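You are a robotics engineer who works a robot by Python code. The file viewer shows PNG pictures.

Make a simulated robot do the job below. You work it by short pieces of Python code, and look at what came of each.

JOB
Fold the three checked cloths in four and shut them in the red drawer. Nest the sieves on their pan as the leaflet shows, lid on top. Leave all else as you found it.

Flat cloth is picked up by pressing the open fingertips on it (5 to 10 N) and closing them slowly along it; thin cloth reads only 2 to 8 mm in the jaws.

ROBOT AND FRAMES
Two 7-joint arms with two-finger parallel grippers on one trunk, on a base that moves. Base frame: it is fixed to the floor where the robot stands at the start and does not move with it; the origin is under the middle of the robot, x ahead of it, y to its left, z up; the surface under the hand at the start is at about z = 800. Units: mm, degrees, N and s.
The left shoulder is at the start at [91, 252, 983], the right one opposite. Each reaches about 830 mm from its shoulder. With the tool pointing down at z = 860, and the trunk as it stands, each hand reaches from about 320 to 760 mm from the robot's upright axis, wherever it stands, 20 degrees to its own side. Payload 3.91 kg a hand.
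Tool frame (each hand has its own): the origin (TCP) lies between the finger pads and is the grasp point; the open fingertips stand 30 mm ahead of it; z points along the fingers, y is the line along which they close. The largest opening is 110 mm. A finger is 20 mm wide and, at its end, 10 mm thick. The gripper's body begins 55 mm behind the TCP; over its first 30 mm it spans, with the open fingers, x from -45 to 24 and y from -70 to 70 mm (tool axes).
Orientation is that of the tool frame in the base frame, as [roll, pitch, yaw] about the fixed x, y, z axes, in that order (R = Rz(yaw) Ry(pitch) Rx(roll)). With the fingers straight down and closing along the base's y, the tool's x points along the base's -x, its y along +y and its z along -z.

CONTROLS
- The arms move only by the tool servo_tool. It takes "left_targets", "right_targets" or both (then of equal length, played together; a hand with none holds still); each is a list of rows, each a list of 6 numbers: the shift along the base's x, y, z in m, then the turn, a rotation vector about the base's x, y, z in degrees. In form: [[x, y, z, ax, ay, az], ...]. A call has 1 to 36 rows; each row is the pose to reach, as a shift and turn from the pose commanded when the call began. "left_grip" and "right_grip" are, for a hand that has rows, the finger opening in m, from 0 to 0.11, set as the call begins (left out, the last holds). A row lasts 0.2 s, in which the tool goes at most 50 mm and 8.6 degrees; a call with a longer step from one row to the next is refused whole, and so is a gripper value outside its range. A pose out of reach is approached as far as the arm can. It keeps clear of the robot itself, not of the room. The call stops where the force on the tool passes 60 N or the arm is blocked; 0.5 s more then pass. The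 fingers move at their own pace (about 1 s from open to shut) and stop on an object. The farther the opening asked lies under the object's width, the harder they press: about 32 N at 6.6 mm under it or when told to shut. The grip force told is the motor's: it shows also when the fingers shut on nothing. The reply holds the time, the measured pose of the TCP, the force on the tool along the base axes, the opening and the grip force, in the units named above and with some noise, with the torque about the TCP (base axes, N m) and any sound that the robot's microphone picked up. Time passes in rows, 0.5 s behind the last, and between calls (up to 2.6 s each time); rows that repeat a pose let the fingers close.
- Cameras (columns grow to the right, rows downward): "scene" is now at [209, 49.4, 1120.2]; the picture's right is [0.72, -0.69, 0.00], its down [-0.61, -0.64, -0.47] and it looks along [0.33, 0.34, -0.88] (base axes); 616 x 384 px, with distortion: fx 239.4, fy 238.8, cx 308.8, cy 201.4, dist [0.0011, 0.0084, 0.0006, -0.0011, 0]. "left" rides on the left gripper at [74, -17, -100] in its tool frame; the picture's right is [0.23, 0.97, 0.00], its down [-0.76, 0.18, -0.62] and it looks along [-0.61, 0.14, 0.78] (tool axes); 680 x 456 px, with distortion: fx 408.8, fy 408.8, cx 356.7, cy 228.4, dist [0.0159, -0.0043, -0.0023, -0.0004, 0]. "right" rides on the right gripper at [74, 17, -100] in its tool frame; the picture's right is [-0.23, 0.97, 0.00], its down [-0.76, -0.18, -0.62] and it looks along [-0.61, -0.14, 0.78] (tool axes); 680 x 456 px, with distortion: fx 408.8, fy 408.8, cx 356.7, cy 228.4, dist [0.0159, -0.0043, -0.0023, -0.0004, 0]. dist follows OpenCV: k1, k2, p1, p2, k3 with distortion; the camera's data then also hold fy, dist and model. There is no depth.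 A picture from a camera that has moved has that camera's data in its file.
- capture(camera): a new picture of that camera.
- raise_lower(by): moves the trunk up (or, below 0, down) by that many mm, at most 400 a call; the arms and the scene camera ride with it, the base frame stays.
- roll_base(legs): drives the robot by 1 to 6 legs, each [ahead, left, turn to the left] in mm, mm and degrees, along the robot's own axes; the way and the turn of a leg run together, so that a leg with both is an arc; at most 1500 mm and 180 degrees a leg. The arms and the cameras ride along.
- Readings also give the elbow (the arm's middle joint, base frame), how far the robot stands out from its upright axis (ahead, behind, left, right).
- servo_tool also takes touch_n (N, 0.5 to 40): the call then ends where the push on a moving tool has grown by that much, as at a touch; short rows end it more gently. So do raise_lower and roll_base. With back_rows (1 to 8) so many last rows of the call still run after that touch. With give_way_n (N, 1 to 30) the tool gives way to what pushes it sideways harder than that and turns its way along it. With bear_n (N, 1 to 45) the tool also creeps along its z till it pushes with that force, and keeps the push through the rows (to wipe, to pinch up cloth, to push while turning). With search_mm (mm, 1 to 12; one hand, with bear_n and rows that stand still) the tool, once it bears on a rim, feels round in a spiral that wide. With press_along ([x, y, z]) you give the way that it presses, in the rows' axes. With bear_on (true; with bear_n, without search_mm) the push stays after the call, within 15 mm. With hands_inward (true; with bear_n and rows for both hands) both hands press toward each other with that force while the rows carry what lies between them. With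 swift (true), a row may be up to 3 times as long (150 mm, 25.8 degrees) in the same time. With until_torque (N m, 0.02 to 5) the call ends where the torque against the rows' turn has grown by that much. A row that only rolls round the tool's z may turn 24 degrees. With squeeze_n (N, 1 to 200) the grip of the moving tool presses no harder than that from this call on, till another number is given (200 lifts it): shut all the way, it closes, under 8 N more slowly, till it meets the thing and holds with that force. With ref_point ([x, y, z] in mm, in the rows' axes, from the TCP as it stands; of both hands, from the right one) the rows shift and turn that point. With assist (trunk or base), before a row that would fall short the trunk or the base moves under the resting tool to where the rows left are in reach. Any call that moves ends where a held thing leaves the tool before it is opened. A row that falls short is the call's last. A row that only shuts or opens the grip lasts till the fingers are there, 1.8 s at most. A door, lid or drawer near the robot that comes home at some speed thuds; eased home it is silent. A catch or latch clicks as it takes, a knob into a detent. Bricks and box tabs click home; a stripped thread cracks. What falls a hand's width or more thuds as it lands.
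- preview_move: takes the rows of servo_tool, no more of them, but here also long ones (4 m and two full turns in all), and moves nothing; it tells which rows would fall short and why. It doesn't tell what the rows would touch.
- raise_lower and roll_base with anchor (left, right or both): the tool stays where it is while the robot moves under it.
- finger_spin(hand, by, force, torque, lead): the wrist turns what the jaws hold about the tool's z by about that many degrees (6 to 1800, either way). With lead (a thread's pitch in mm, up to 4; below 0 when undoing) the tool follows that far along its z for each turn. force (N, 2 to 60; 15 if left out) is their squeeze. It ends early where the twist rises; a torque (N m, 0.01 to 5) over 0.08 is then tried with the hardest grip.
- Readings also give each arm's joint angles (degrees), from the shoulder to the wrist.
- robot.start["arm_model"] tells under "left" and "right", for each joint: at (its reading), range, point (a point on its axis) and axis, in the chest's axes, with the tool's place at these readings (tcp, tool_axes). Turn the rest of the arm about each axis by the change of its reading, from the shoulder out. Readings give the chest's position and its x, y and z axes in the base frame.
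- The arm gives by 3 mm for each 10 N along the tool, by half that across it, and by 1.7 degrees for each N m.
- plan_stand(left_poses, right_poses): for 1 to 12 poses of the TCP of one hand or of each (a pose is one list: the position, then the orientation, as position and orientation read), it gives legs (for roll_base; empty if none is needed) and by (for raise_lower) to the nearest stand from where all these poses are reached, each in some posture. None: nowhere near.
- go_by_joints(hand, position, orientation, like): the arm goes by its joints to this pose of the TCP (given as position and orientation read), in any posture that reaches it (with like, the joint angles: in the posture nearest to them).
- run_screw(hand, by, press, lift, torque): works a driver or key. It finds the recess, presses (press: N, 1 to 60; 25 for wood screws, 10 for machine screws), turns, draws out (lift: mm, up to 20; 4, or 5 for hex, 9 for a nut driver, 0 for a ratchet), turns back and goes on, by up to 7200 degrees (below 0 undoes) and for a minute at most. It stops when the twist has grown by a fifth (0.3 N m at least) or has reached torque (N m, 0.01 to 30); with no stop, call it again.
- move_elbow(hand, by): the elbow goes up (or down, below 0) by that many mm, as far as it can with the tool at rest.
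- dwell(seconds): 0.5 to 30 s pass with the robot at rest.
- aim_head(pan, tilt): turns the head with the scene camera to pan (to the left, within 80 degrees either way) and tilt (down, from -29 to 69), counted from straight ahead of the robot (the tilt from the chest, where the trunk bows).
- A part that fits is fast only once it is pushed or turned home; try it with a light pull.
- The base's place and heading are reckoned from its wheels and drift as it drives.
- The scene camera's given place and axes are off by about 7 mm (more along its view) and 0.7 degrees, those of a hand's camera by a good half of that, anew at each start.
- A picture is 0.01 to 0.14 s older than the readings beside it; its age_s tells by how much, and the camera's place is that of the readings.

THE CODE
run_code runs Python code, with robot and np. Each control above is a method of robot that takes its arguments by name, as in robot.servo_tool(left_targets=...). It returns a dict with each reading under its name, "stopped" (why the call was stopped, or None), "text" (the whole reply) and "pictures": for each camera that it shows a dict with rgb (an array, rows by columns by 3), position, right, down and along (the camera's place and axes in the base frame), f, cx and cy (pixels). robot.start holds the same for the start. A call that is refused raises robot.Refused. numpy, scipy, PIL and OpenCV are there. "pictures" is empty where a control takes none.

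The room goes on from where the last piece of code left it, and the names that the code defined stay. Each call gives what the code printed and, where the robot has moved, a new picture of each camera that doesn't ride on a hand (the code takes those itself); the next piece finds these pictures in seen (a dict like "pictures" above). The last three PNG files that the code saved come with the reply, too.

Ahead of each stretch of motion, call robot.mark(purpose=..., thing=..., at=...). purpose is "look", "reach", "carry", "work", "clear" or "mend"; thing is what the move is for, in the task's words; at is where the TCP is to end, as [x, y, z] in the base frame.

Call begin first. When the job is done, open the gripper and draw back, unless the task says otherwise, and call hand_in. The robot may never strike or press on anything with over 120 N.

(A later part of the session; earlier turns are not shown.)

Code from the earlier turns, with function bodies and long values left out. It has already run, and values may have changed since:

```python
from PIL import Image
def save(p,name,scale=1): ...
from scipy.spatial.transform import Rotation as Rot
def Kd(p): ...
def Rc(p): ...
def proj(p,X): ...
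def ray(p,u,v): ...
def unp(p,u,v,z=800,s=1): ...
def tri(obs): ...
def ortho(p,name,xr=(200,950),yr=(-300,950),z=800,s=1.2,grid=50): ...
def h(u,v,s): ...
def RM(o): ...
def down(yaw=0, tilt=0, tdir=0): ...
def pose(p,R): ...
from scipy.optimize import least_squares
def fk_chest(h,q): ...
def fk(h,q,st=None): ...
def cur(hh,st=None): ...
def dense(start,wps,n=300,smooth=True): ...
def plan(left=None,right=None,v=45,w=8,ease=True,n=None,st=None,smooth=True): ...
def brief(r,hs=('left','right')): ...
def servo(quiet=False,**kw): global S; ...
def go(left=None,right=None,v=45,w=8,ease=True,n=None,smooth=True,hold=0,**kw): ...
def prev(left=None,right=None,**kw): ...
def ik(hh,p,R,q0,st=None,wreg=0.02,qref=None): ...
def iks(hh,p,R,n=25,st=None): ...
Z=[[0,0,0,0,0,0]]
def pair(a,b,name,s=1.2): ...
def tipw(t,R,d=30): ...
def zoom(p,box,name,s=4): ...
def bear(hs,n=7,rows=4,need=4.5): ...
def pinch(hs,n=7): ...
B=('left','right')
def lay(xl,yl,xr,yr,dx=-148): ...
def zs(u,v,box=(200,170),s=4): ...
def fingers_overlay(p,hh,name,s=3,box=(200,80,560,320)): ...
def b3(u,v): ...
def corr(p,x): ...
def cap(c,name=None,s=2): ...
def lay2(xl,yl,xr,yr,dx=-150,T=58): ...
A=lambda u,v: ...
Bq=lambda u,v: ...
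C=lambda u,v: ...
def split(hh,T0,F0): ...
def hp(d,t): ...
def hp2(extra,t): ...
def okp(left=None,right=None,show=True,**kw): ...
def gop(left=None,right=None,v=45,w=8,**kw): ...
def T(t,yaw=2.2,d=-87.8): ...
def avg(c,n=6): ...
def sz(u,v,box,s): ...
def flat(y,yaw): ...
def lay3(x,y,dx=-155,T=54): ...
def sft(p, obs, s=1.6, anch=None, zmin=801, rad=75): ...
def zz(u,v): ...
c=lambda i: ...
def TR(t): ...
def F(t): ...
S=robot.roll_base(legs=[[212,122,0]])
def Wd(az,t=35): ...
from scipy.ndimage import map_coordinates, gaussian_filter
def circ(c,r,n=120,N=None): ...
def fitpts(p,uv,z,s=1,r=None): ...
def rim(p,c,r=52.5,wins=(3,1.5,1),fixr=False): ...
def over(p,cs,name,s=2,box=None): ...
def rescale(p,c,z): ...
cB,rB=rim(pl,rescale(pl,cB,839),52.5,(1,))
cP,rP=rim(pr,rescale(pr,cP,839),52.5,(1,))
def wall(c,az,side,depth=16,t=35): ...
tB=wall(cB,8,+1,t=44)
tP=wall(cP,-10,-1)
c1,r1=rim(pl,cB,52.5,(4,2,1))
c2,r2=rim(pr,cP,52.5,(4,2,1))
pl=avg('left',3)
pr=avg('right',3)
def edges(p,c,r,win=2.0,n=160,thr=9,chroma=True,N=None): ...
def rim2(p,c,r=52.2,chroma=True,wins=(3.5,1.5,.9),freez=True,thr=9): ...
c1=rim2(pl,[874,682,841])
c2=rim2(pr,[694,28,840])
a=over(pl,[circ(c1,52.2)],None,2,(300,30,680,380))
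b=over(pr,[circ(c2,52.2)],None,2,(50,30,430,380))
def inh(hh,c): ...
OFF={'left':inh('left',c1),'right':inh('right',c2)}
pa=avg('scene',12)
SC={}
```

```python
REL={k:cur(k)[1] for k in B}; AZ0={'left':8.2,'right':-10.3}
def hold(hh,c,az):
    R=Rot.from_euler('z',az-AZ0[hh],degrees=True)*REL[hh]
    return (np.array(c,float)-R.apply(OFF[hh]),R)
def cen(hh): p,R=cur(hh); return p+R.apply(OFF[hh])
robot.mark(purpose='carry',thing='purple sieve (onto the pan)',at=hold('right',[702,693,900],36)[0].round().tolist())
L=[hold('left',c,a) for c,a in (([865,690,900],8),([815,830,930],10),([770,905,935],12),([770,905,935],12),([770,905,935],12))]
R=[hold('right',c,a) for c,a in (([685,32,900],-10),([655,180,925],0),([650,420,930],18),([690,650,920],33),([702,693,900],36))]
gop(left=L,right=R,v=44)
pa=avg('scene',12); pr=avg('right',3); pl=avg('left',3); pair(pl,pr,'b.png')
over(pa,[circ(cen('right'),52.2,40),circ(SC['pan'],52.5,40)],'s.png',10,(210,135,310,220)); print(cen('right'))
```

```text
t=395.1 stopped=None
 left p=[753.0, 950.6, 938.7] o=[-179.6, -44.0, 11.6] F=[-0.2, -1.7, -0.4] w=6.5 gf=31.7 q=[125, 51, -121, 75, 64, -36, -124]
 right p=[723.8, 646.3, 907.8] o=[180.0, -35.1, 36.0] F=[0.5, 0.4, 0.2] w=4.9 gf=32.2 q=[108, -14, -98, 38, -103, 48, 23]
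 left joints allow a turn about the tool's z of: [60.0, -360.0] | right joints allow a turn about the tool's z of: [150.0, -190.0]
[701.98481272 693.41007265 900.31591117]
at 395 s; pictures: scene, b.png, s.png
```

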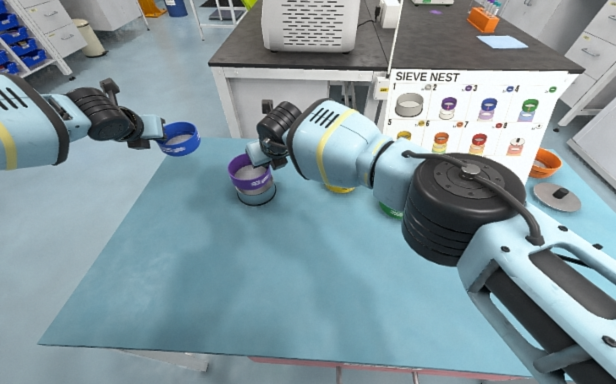

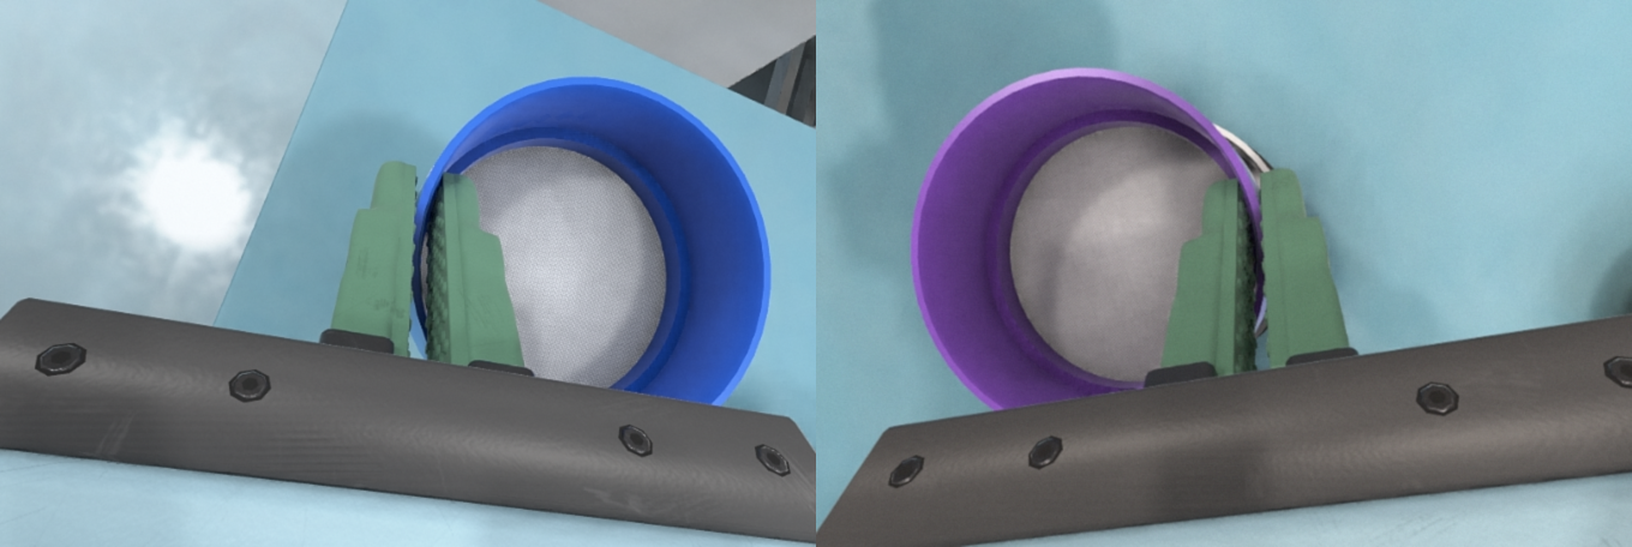

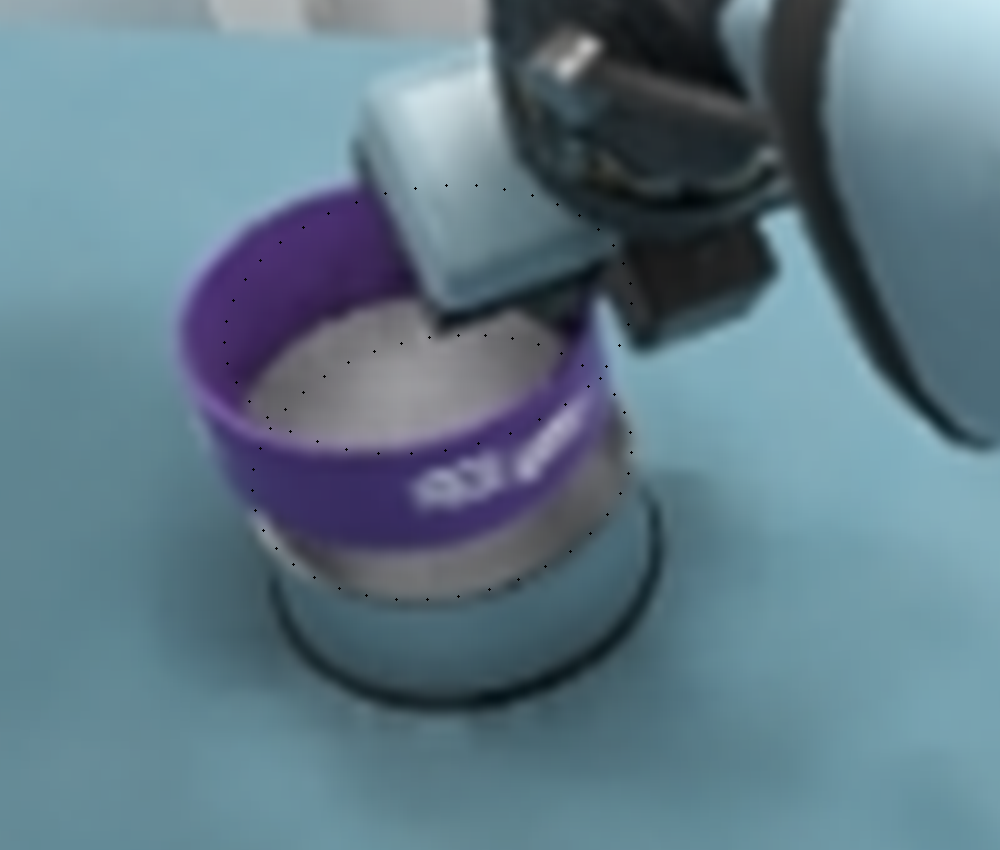

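```python
cs=rim2(pa,[708,703,900.8],52.5,chroma=False,wins=(5,3),freez=False,thr=5); print('scene: pan - held',(SC['pan']-cs).round(1))
ch=rim2(pr,cen('right')); print('in hand drift',(ch-cen('right')).round(2))
tgt=np.r_[ch[:2]+(SC['pan']-cs)[:2],840]
over(pr,[circ(tgt,52.2,180),circ(tgt,49.5,180),circ(tgt-[0,0,38],56.5,180)],'r.png',6,(290,70,440,300))
over(pa,[circ(cs,52.5,40)],'s.png',10,(210,135,310,220))
```

```text
rim2 [701.96 703.95 900.8 ] n 117 mad 0.54
scene: pan - held [  4.6  -2.3 -60.3]
rim2 [703.   693.07 899.2 ] n 106 mad 0.05
in hand drift [ 1.01 -0.34 -1.11]
at 395 s; pictures: r.png, s.png
```

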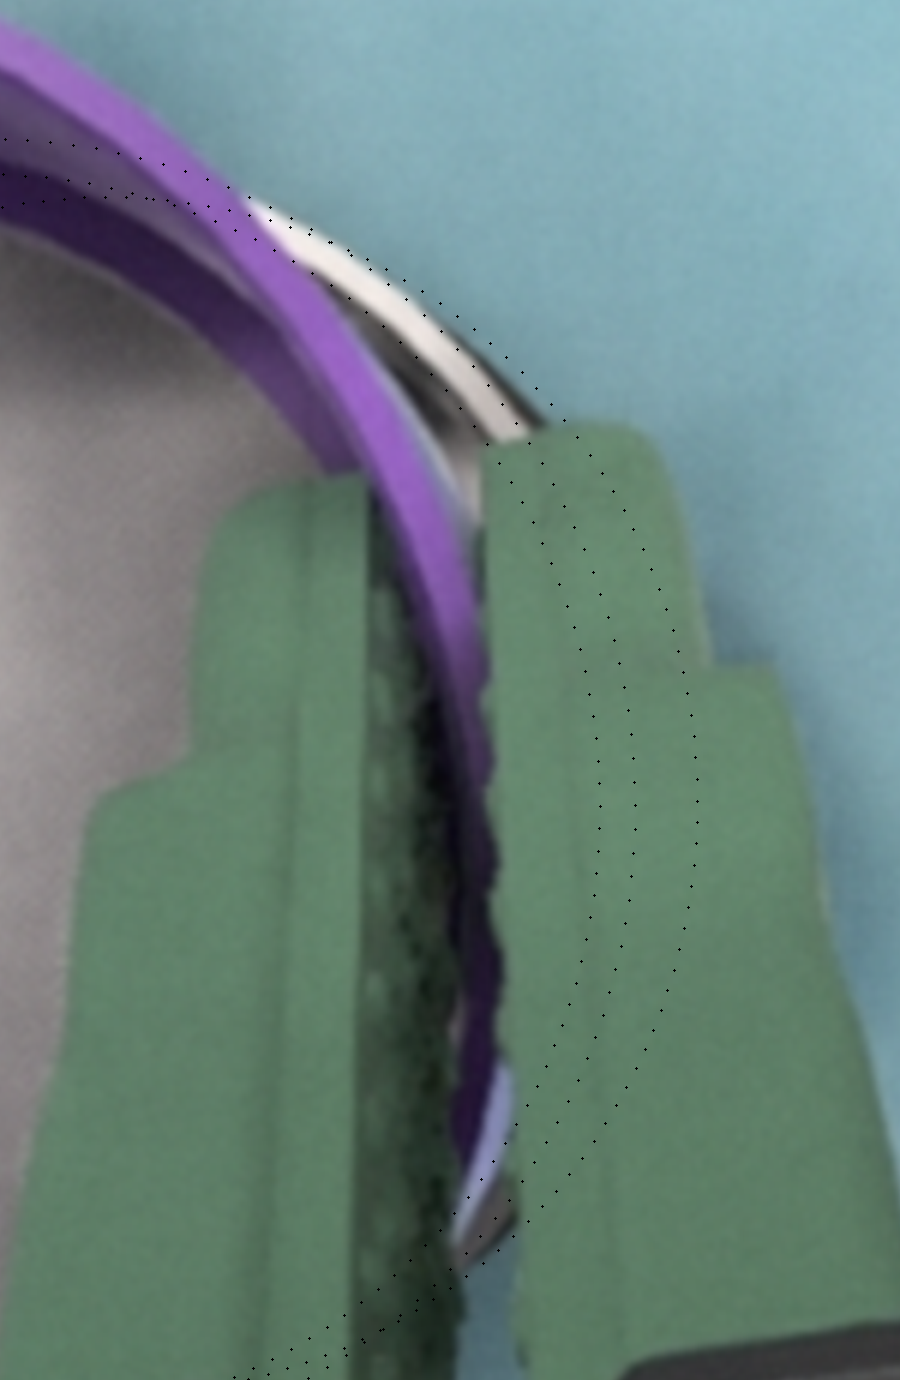

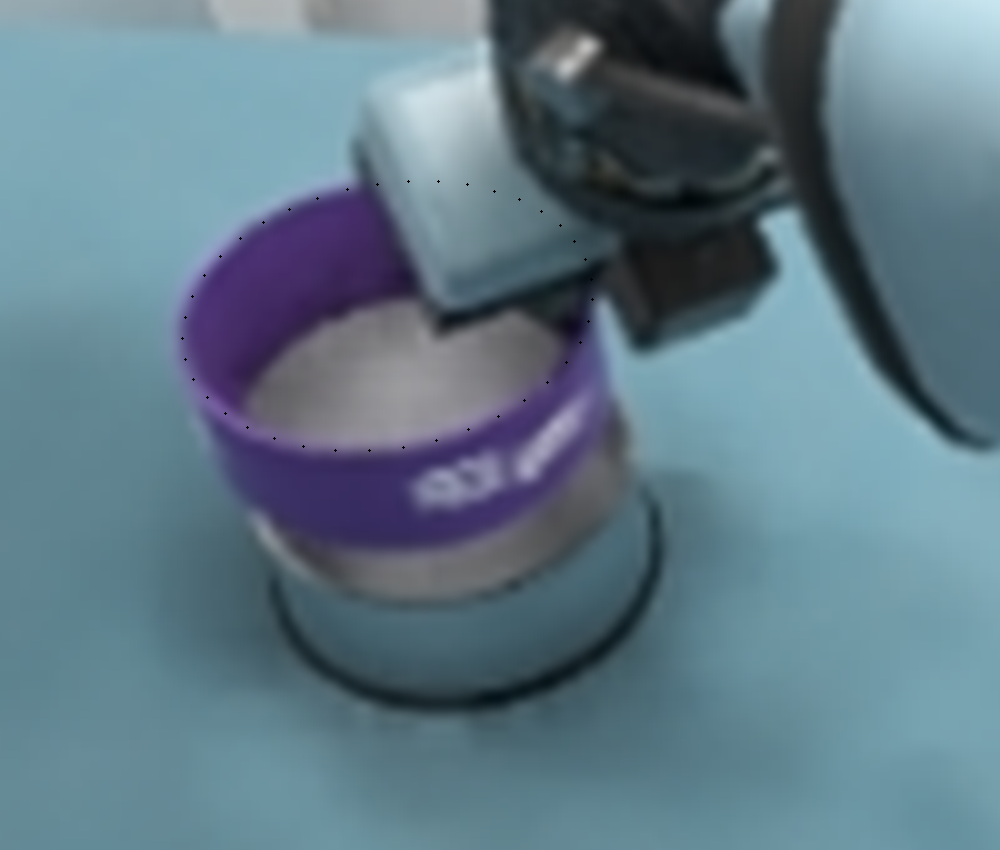

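```python
OFF['right']=inh('right',ch)
STK={'right':tgt[:2].copy()}
def lower(hh,xy,z0,z1,az,tn=5):
    go(**{hh:[hold(hh,[*xy,z0],az)]},v=14,quiet=True)
    e=np.r_[xy-cen(hh)[:2],0]/1000; n=int(np.ceil((cen(hh)[2]-z1)/3))
    rows=[[e[0]*0,e[1]*0,-.003*(i+1),0,0,0] for i in range(n)]
    r=servo(quiet=True,**{hh+'_targets':rows},touch_n=tn); print('rim centre now',cen(hh).round(1),'F',r[hh+'_force'],'T',r[hh+'_wrist_torque'],'stopped',bool(r['stopped']))
lower('right',STK['right'],884,866,36)
pr=avg('right',2); pa=avg('scene',8); zoom(pa,(210,135,310,220),'s.png',9); ch=rim2(pr,cen('right')); save(pr,'r.png',1.4)
```

```text
t=397.7 stopped=stopped in row 6 (right hand): the force on the tool changed by as much as was asked; the commanded pose now lies on the row's line, as far along as the tool got
 right p=[728.6, 644.4, 880.2] o=[179.9, -35.1, 36.1] F=[0.6, 0.3, 1.7] w=4.9 gf=31.9 q=[105, -17, -97, 31, -102, 45, 18]
 right joints allow a turn about the tool's z of: [150.0, -190.0] | stopped in row 6 (right hand): the force on the tool changed by as much as was asked; the commanded pose now lies on the row's line, as far along as the tool got
rim centre now [707.8 691.1 871.5] F [0.6, 0.3, 1.7] T [-0.22, 0.1, 0.01] stopped True
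rim2 [707.92 691.01 871.56] n 106 mad 0.07
at 398 s; pictures: scene, s.png, r.png
```

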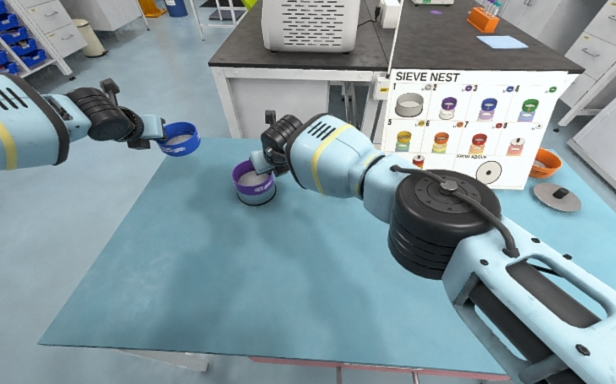

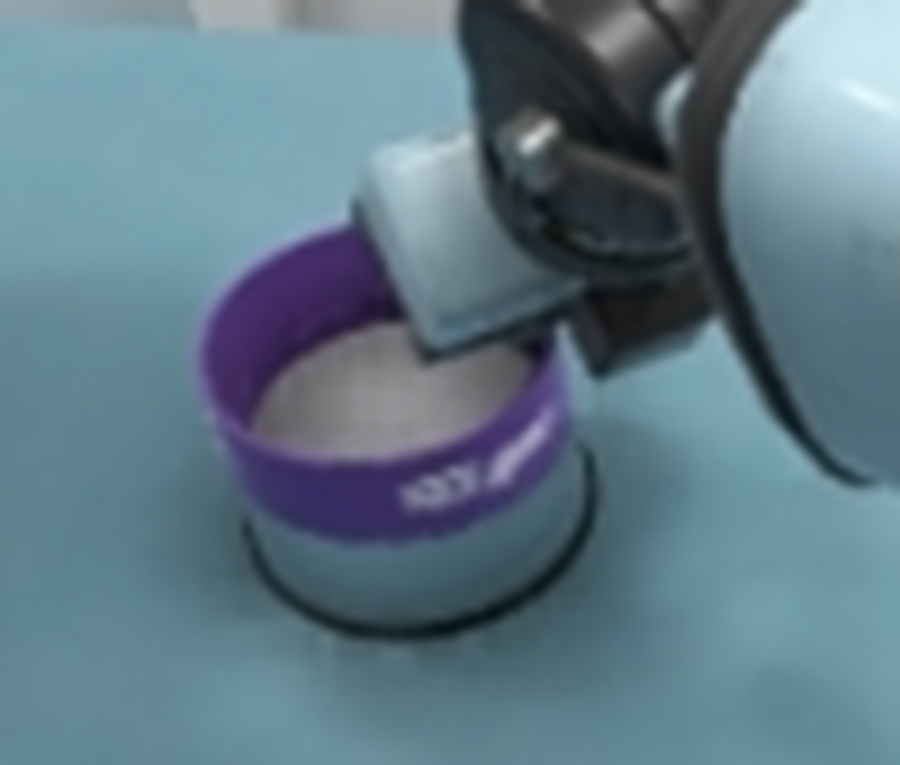

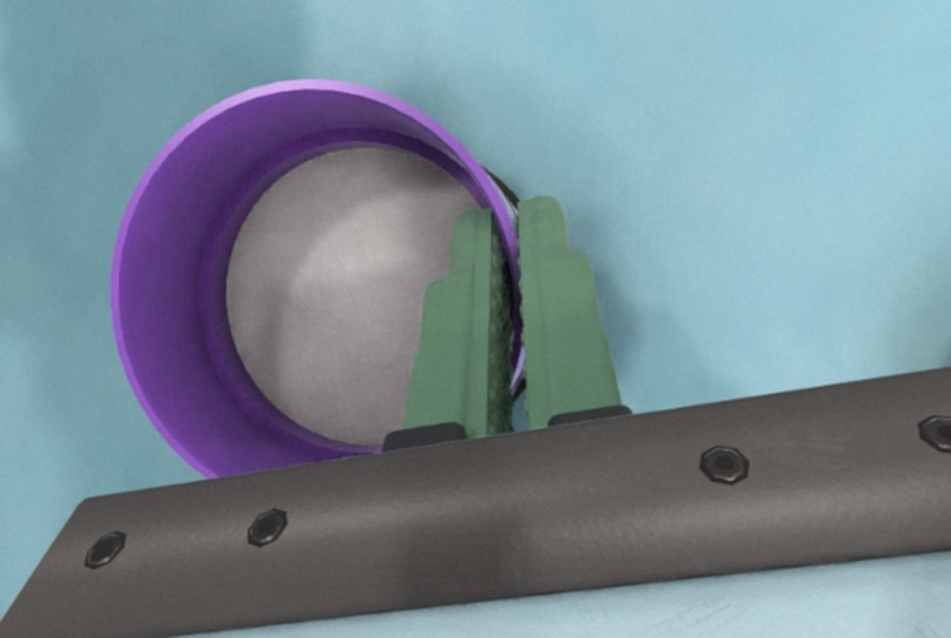

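```python
robot.mark(purpose='clear',thing='purple sieve',at=[728,644,925])
servo(right_targets=[[0,0,0,0,0,0],[0,0,.008,0,0,0],[0,0,.04,0,0,0]],right_grip=.024,quiet=True)
pr=avg('right',2); cs=rim2(pr,[707.8,691,871.5]); save(pr,'r.png',1.2); STK['right']=cs[:2].copy()
pa=avg('scene',10); sc=rim2(pa,[706.6,701.7,872.5],52.5,chroma=False,wins=(4,3),freez=False,thr=5)
pl=avg('left',2); ch=rim2(pl,cen('left')); OFF['left']=inh('left',ch)
robot.mark(purpose='carry',thing='blue sieve (onto the purple one)',at=hold('left',[702,692,932],-2)[0].round().tolist())
cG=SC['green']-[2,6,0]
R=[tipw([715,560,935],Wd(36)),tipw([700,380,925],Wd(32)),tipw(wall(cG,30,-1)+[-3,0,75],Wd(30))]
L=[hold('left',c,a) for c,a in (([760,880,940],10),([725,780,942],4),([702,692,932],-2))]
gop(left=L,right=R,v=42,right_grip=.022)
pa=avg('scene',12); pr=avg('right',3); pl=avg('left',3); pair(pl,pr,'b.png')
cs=rim2(pa,np.r_[706,702,cen('left')[2]],52.5,chroma=False,wins=(6,4,3),freez=False,thr=5); print('scene: stack - held',(SC['pan']-cs).round(1))
over(pa,[circ(cs,52.5,40),circ(SC['pan']+[0,0,32],52.5,40)],'s.png',10,(200,125,300,215))
```

```text
rim2 [707.29 691.32 871.35] n 135 mad 0.09
rim2 [706.96 702.74 872.5 ] n 152 mad 0.58
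rim2 [770.48 904.48 934.8 ] n 111 mad 0.02
t=401.9 stopped=None
 left p=[695.3, 741.0, 935.9] o=[-179.8, -44.2, -2.1] F=[-0.5, -1.6, 0.1] w=6.5 gf=31.5 q=[125, 44, -117, 100, 46, -49, -102]
 right p=[700.3, 243.3, 925.1] o=[-179.5, -35.0, 29.9] F=[0.4, 0.8, 1.4] w=21.1 gf=0.2 q=[114, 49, -100, 89, -99, 44, 15]
 left joints allow a turn about the tool's z of: [90.0, -360.0] | right joints allow a turn about the tool's z of: [160.0, -180.0]
rim2 [706.84 701.65 932.35] n 111 mad 0.59
scene: stack - held [ -0.2   0.  -91.8]
at 402 s; pictures: scene, r.png, b.png, s.png
```

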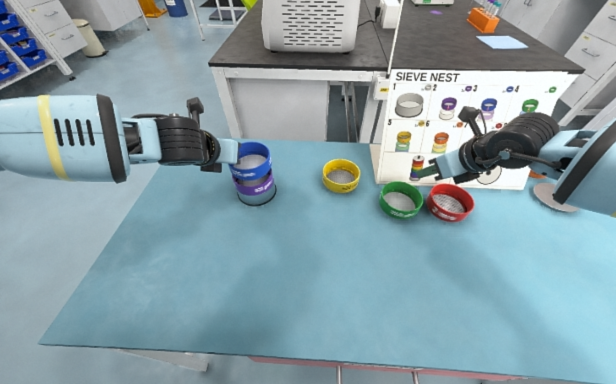

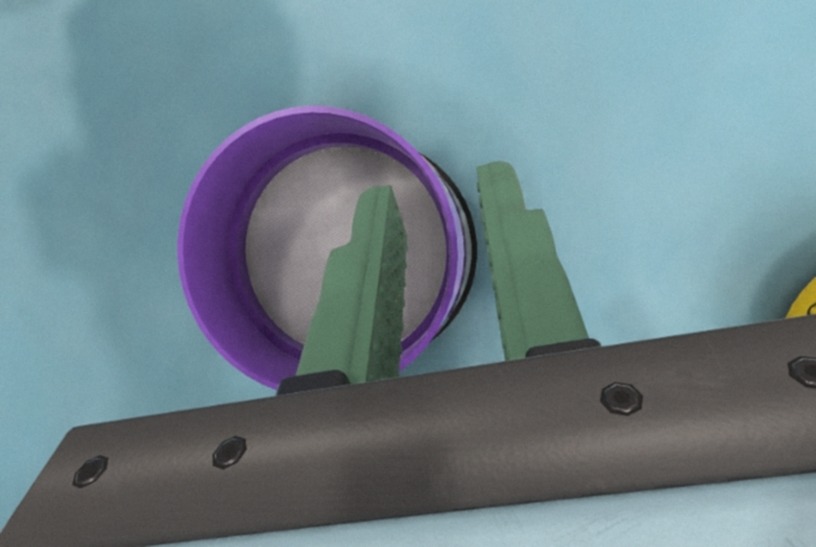

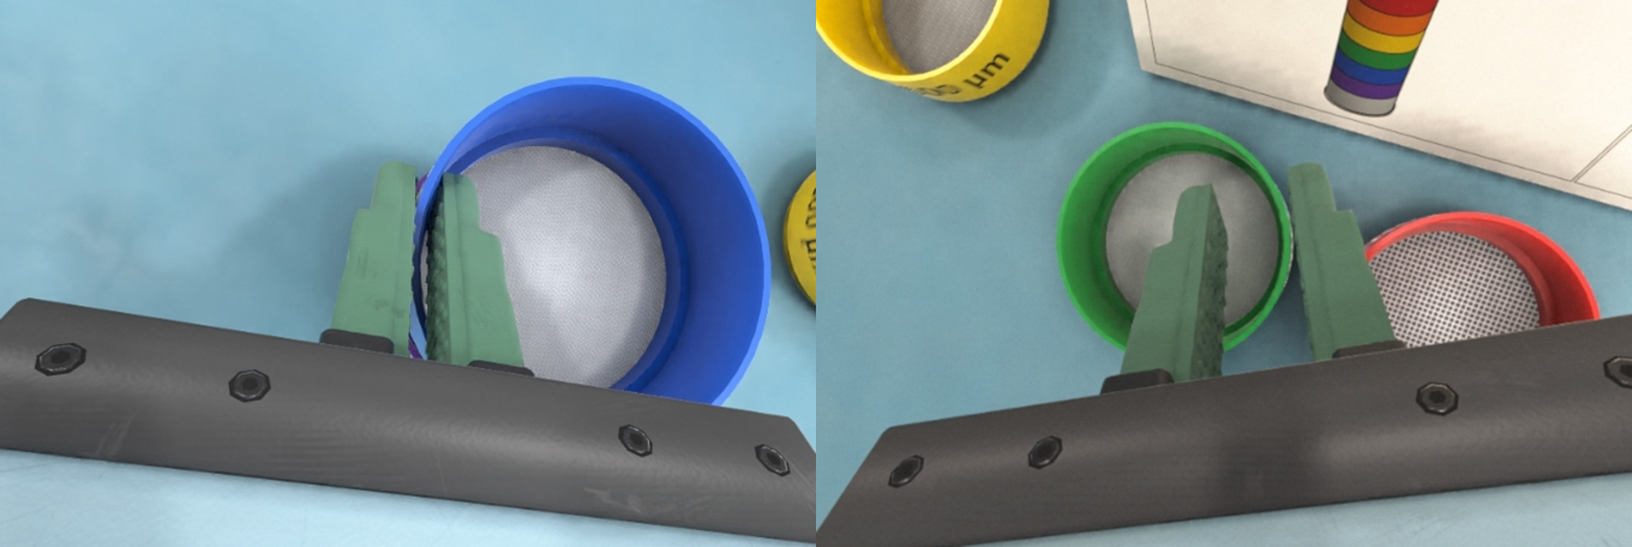

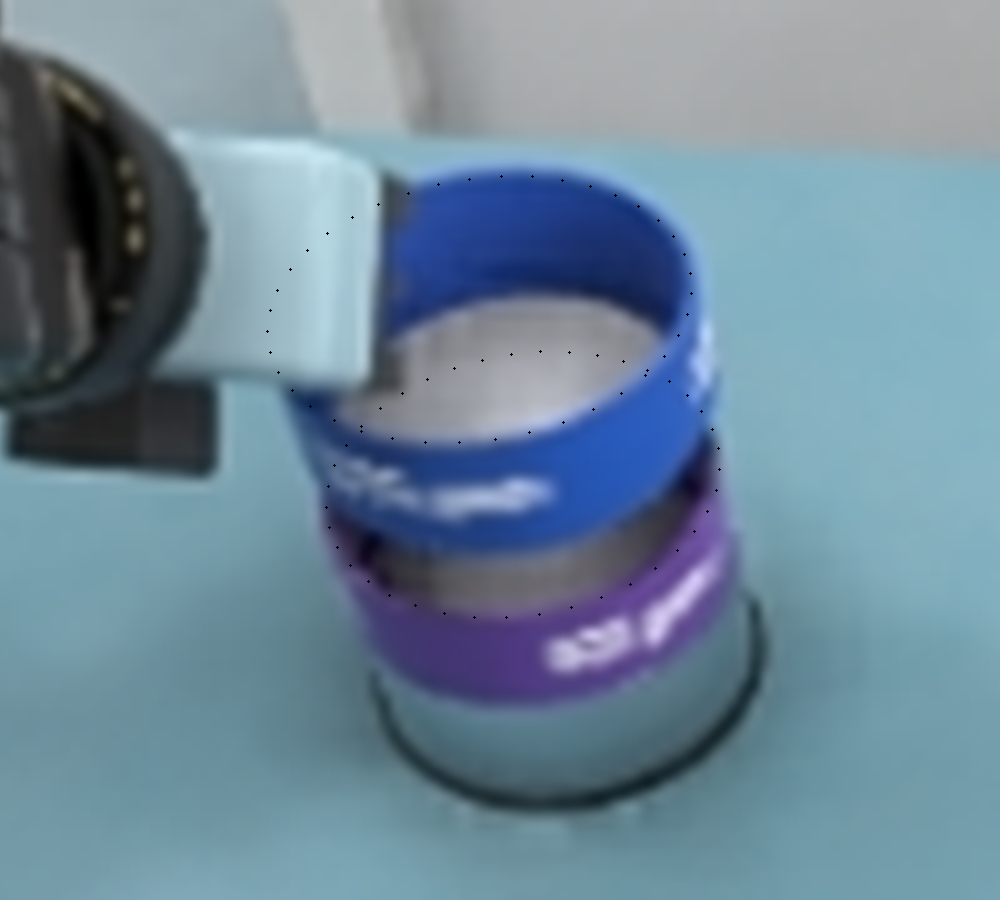

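```python
ch=rim2(pl,cen('left')); OFF['left']=inh('left',ch)
tgt=np.r_[ch[:2]+(sc-cs)[:2],872]; print(tgt)
over(pl,[circ(tgt,52.2,240),circ(tgt,49.5,240)],'l.png',6,(290,110,420,320))
cG=rim2(pr,[686.6,291,840.3],wins=(5,2,1))
over(pr,[circ(cG,52.2)],'r.png',2)
```

```text
rim2 [701.24 691.57 932.55] n 113 mad 0.08
[701.36976567 692.66889642 872.        ]
rim2 [688.2  290.67 839.46] n 138 mad 0.09
at 402 s; pictures: l.png, r.png
```

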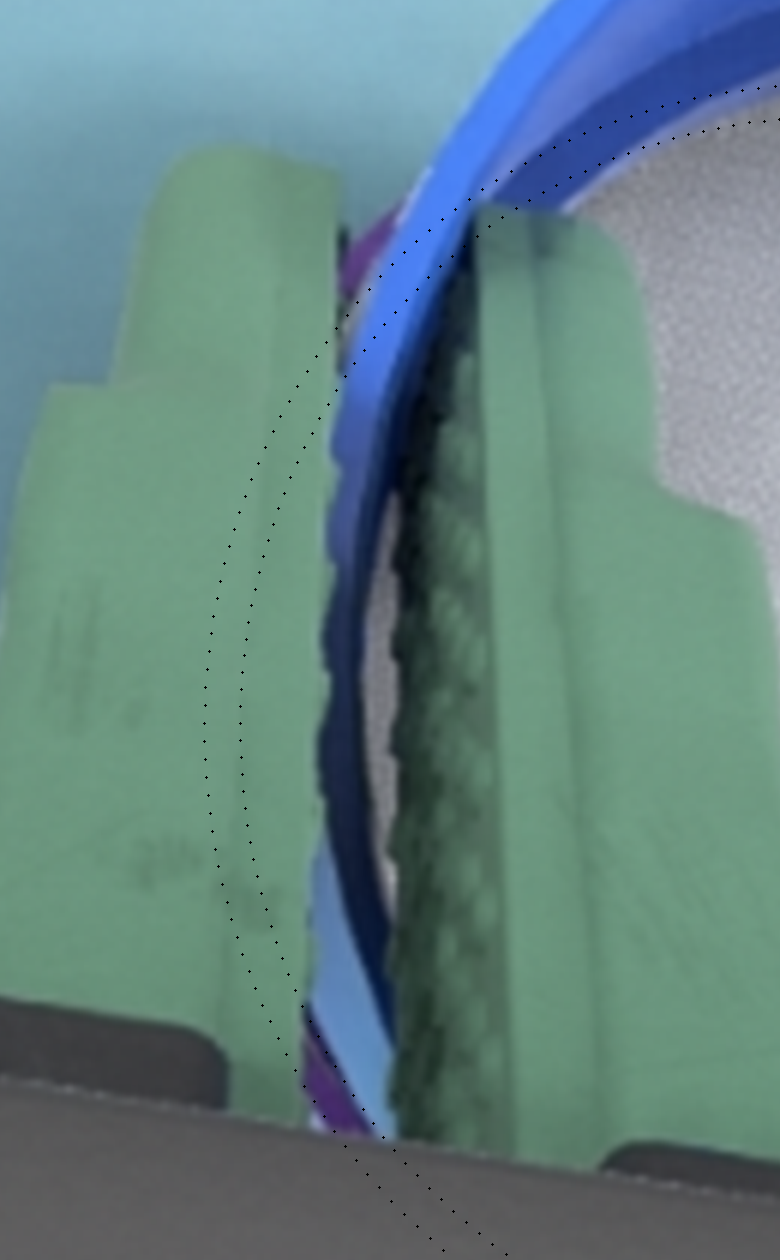

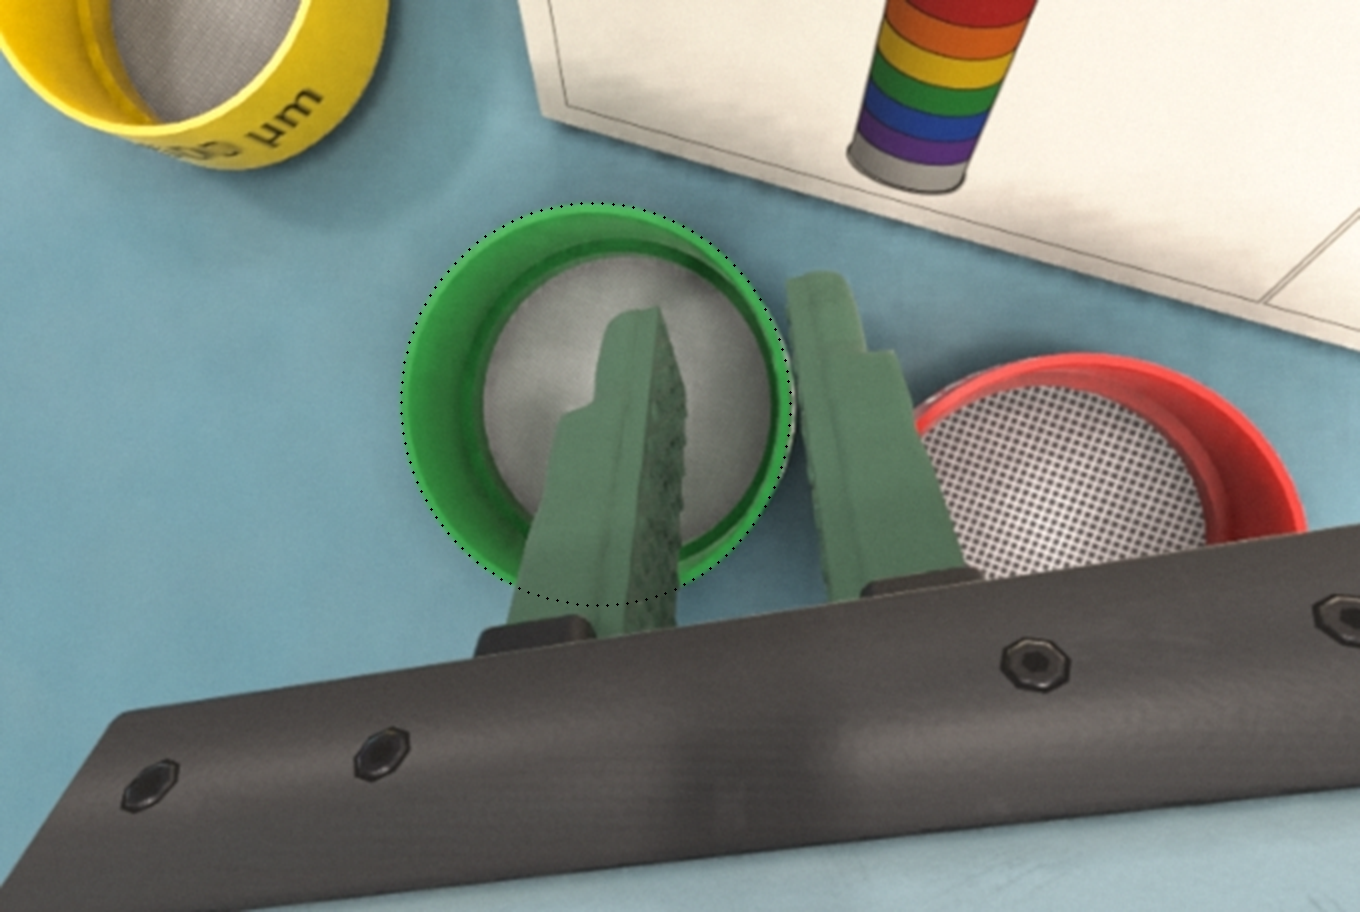

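```python
STK['left']=np.array([704.3,694.7])
tG=wall(cG,36,-1)
gop(left=[hold('left',[*STK['left'],924],-2),hold('left',[*STK['left'],916],-2)],right=[tipw(tG+[-2,0,38],Wd(36)),tipw(tG,Wd(36))],v=26,quiet=True)
def lower(hh,z1,tn=5):
    n=int(np.ceil((cen(hh)[2]-z1)/3)); rows=[[0,0,-.003*(i+1),0,0,0] for i in range(n)]
    r=servo(quiet=True,**{hh+'_targets':rows},touch_n=tn); print('rim centre now',cen(hh).round(1),'F',r[hh+'_force'],'T',r[hh+'_wrist_torque'],'stopped',bool(r['stopped']))
print(cen('left')); lower('left',896)
pl=avg('left',2); pr=avg('right',2); pair(pl,pr,'b.png'); pa=avg('scene',8); zoom(pa,(200,125,300,215),'s.png',9); ch=rim2(pl,cen('left')); c2=rim2(pr,cG)
```

```text
[704.88380996 695.16312105 915.7065663 ]
t=405.2 stopped=stopped in row 7 (left hand): the force on the tool changed by as much as was asked; the commanded pose now lies on the row's line, as far along as the tool got
 left p=[699.1, 744.4, 907.0] o=[-179.9, -44.2, -2.0] F=[0.0, -1.7, 1.3] w=6.5 gf=31.4 q=[121, 43, -117, 98, 43, -47, -100]
 left joints allow a turn about the tool's z of: [90.0, -360.0] | stopped in row 7 (left hand): the force on the tool changed by as much as was asked; the commanded pose now lies on the row's line, as far along as the tool got
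rim centre now [705.1 695.  903.7] F [0.0, -1.7, 1.3] T [0.21, 0.12, 0.12] stopped True
rim2 [705.14 695.13 903.98] n 113 mad 0.07
rim2 [688.43 290.83 838.27] n 123 mad 0.09
at 405 s; pictures: scene, b.png, s.png
```

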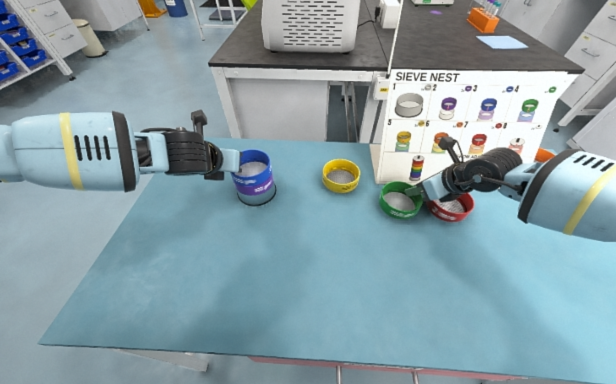

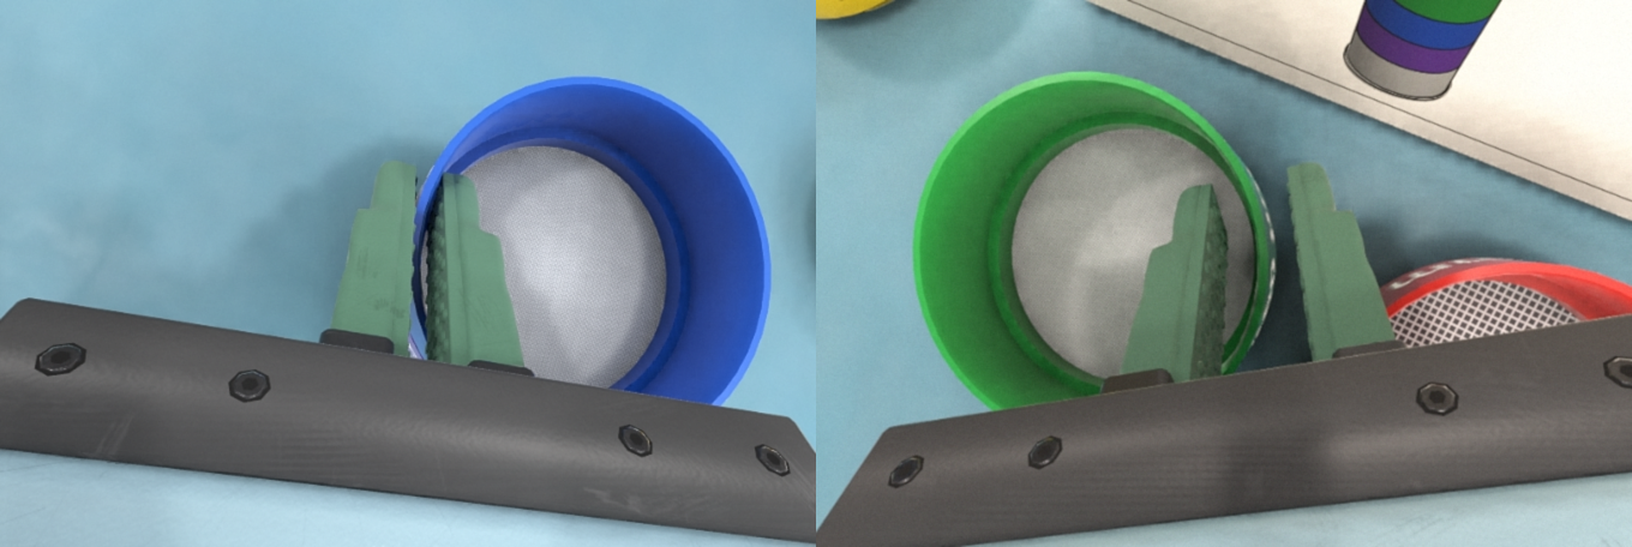

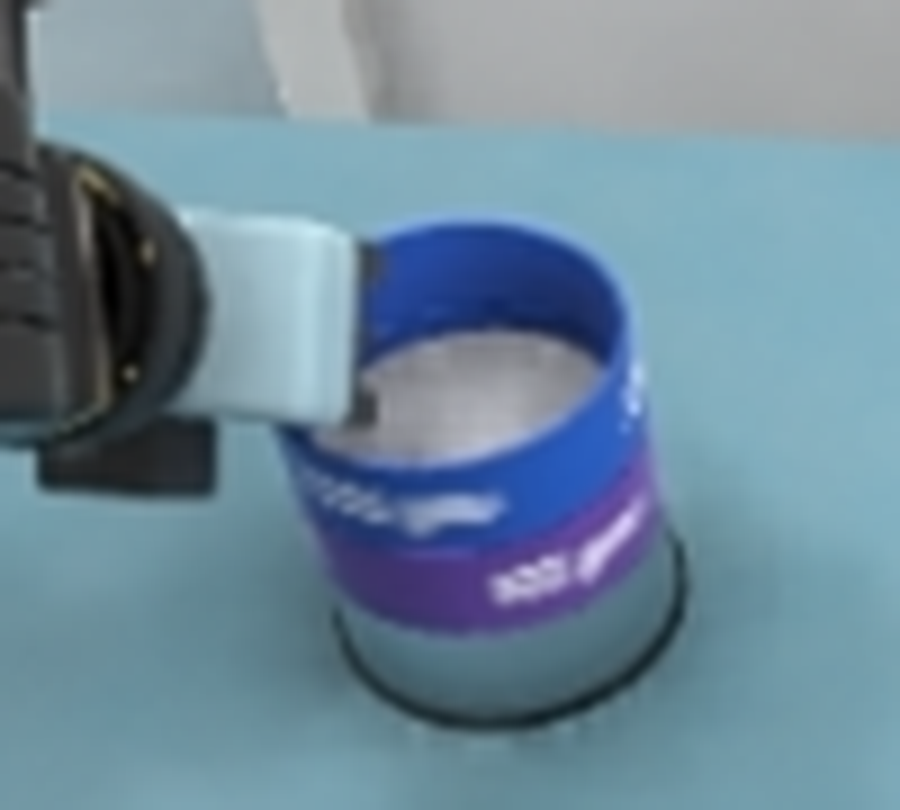

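```python
robot.mark(purpose='clear',thing='blue sieve',at=[699,744,950])
servo(left_targets=[[0,0,0,0,0,0],[0,0,0,0,0,0],[0,0,.008,0,0,0],[0,0,.04,0,0,0]],right_targets=Z*4,left_grip=.024,right_grip=0,quiet=True)
pl=avg('left',2); cs=rim2(pl,[705,695,903.5]); STK['left']=cs[:2].copy()
def took(hh,c,az):
    p=avg(hh,3); c=rim2(p,c); OFF[hh]=inh(hh,c); REL[hh]=cur(hh)[1]; AZ0[hh]=az; print(OFF[hh].round(1),S[hh+'_grip_width']); return p
pr=took('right',[688.4,291,838.5],36)
robot.mark(purpose='carry',thing='green sieve (onto the blue one)',at=hold('right',[707.3,691.3,958],36)[0].round().tolist())
L=[tipw([690,800,960],Wd(0,43)),tipw([610,880,975],Wd(0,40)),tipw([600,885,975],Wd(0,40)),tipw([600,885,975],Wd(0,40))]
R=[hold('right',c,36) for c in ([680,300,900],[670,450,970],[700,650,975],[*STK['right'],958])]
gop(left=L,right=R,v=44)
pr=avg('right',3); ch=rim2(pr,cen('right')); print(ch-cen('right')); OFF['right']=inh('right',ch)
tgt=np.r_[STK['right'],903.4]; over(pr,[circ(tgt,52.2,180),circ(tgt,49.5,180)],'r.png',5,(290,70,440,300))
```

```text
rim2 [705.44 695.3  902.87] n 121 mad 0.07
rim2 [689.05 291.57 838.63] n 109 mad 0.07
[  3.8 -50.3  13.4] 4.9
t=410.0 stopped=None
 left p=[581.2, 885.0, 997.8] o=[-179.8, -40.0, 0.0] F=[-0.5, -1.5, 0.7] w=24.5 gf=0.1 q=[140, 76, -120, 120, 60, -55, -126]
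 right p=[728.1, 644.6, 966.7] o=[179.8, -34.9, 36.1] F=[0.5, 0.6, 0.1] w=4.9 gf=31.9 q=[114, -14, -95, 40, -100, 53, 22]
 left joints allow a turn about the tool's z of: [50.0, -300.0] | right joints allow a turn about the tool's z of: [150.0, -190.0]
rim2 [706.98 691.86 957.52] n 108 mad 0.08
[-0.3480319   0.25285791 -0.20862832]
at 410 s; pictures: scene, r.png
```

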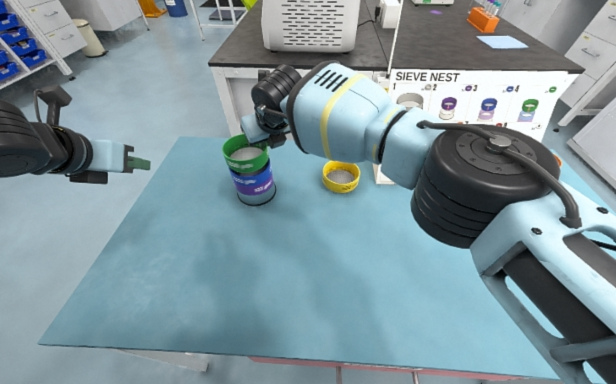

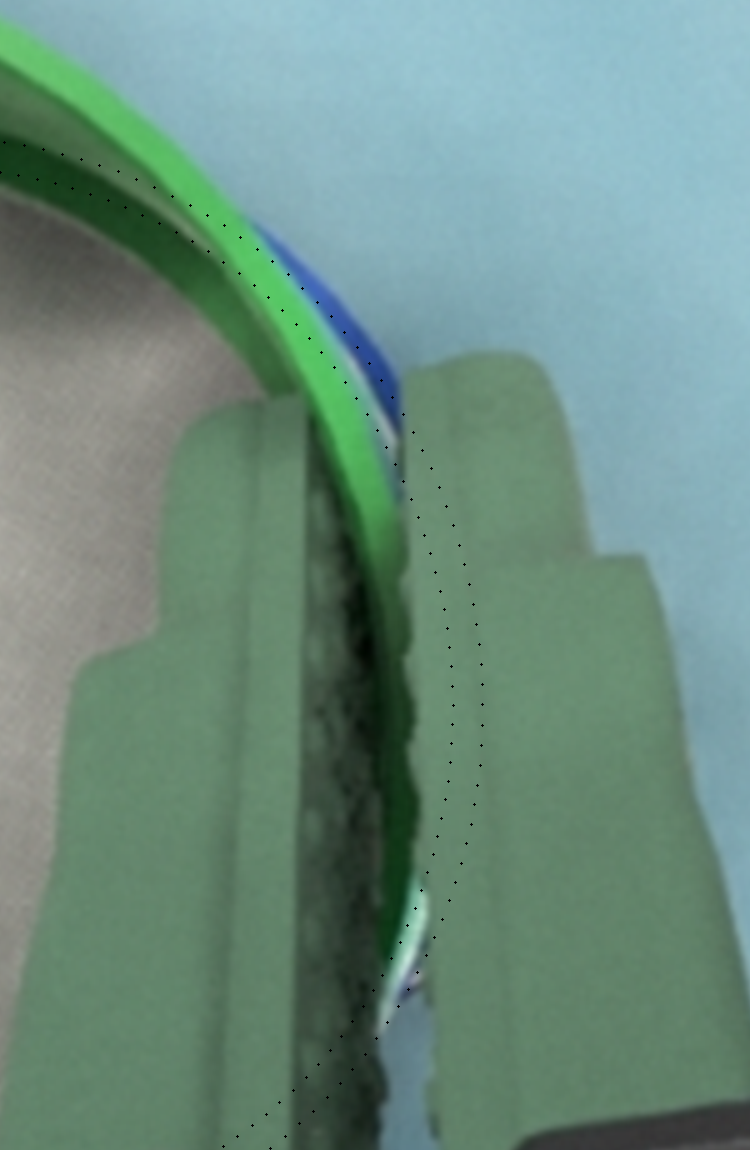

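```python
STK['right']=np.array([708.5,691.6])
go(right=[hold('right',[*STK['right'],947],36)],v=14,quiet=True); print(cen('right').round(1))
lower('right',928)
pr=avg('right',2); pa=avg('scene',8); zoom(pa,(200,115,300,215),'s.png',9); ch=rim2(pr,cen('right'))
```

```text
[709.4 691.1 947.2]
t=412.2 stopped=stopped in row 6 (right hand): the force on the tool changed by as much as was asked; the commanded pose now lies on the row's line, as far along as the tool got
 right p=[730.3, 644.1, 946.7] o=[179.7, -34.9, 36.2] F=[0.8, 0.7, 1.5] w=4.9 gf=31.7 q=[112, -14, -95, 38, -100, 51, 21]
 right joints allow a turn about the tool's z of: [150.0, -190.0] | stopped in row 6 (right hand): the force on the tool changed by as much as was asked; the commanded pose now lies on the row's line, as far along as the tool got
rim centre now [709.2 691.3 937.4] F [0.8, 0.7, 1.5] T [-0.2, 0.13, 0.0] stopped True
rim2 [709.45 691.4  937.4 ] n 110 mad 0.05
at 412 s; pictures: scene, s.png
```

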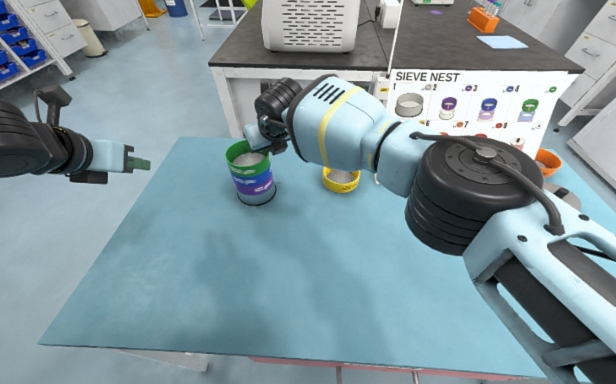

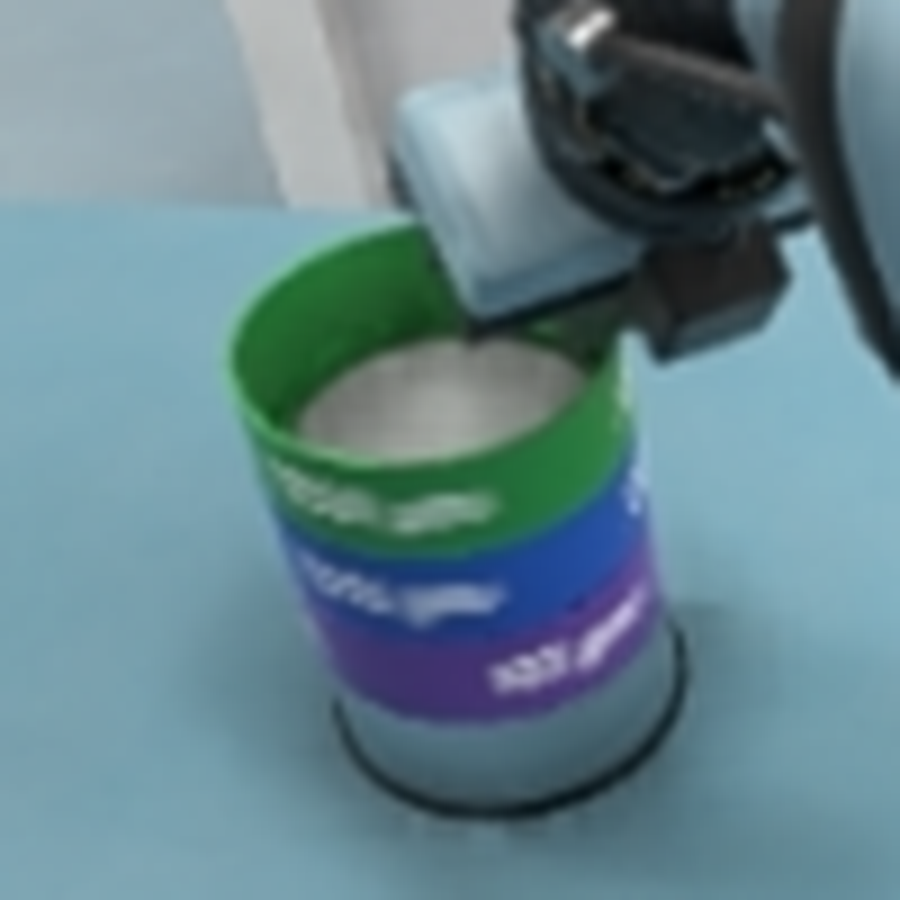

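```python
robot.mark(purpose='clear',thing='green sieve',at=[540,200,990])
servo(right_targets=[[0,0,0,0,0,0],[0,0,.008,0,0,0],[0,0,.04,0,0,0]],right_grip=.024,quiet=True)
pr=avg('right',2); cs=rim2(pr,[709,691.3,937]); STK['right']=cs[:2].copy()
robot.mark(purpose='reach',thing='yellow sieve',at=[768,502,925])
cY=np.array([766.5,452,840])
R=[tipw([690,540,985],Wd(30)),tipw([600,330,980],Wd(12,32)),tipw([560,200,970],Wd(0,30)),tipw([560,200,970],Wd(0,30))]
L=[tipw([598,860,985],Wd(0,40)),tipw([605,760,1000],Wd(-3,40)),tipw([690,585,985],Wd(-10,39)),tipw(wall(cY,-15,1,t=38)+[-3,0,75],Wd(-15,38))]
gop(left=L,right=R,v=44,left_grip=.024)
pl=avg('left',3); cY=rim2(pl,cY,wins=(7,3,1.5,1)); over(pl,[circ(cY,52.2)],'l.png',1.5)
```

```text
rim2 [709.24 691.54 937.35] n 136 mad 0.08
t=417.8 stopped=None
 left p=[766.3, 502.8, 923.0] o=[179.9, -37.9, -15.0] F=[-0.8, -1.1, 1.0] w=24.5 gf=0.1 q=[116, 5, -109, 59, 70, -47, -127]
 right p=[545.1, 200.2, 996.3] o=[-179.6, -30.2, 0.0] F=[0.3, 0.7, 0.8] w=24.0 gf=0.0 q=[128, 68, -103, 128, -114, 72, 65]
 left joints allow a turn about the tool's z of: [40.0, -340.0] | right joints allow a turn about the tool's z of: [110.0, -240.0]
rim2 [767.1  455.91 836.62] n 124 mad 0.21
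at 418 s; pictures: scene, l.png
```

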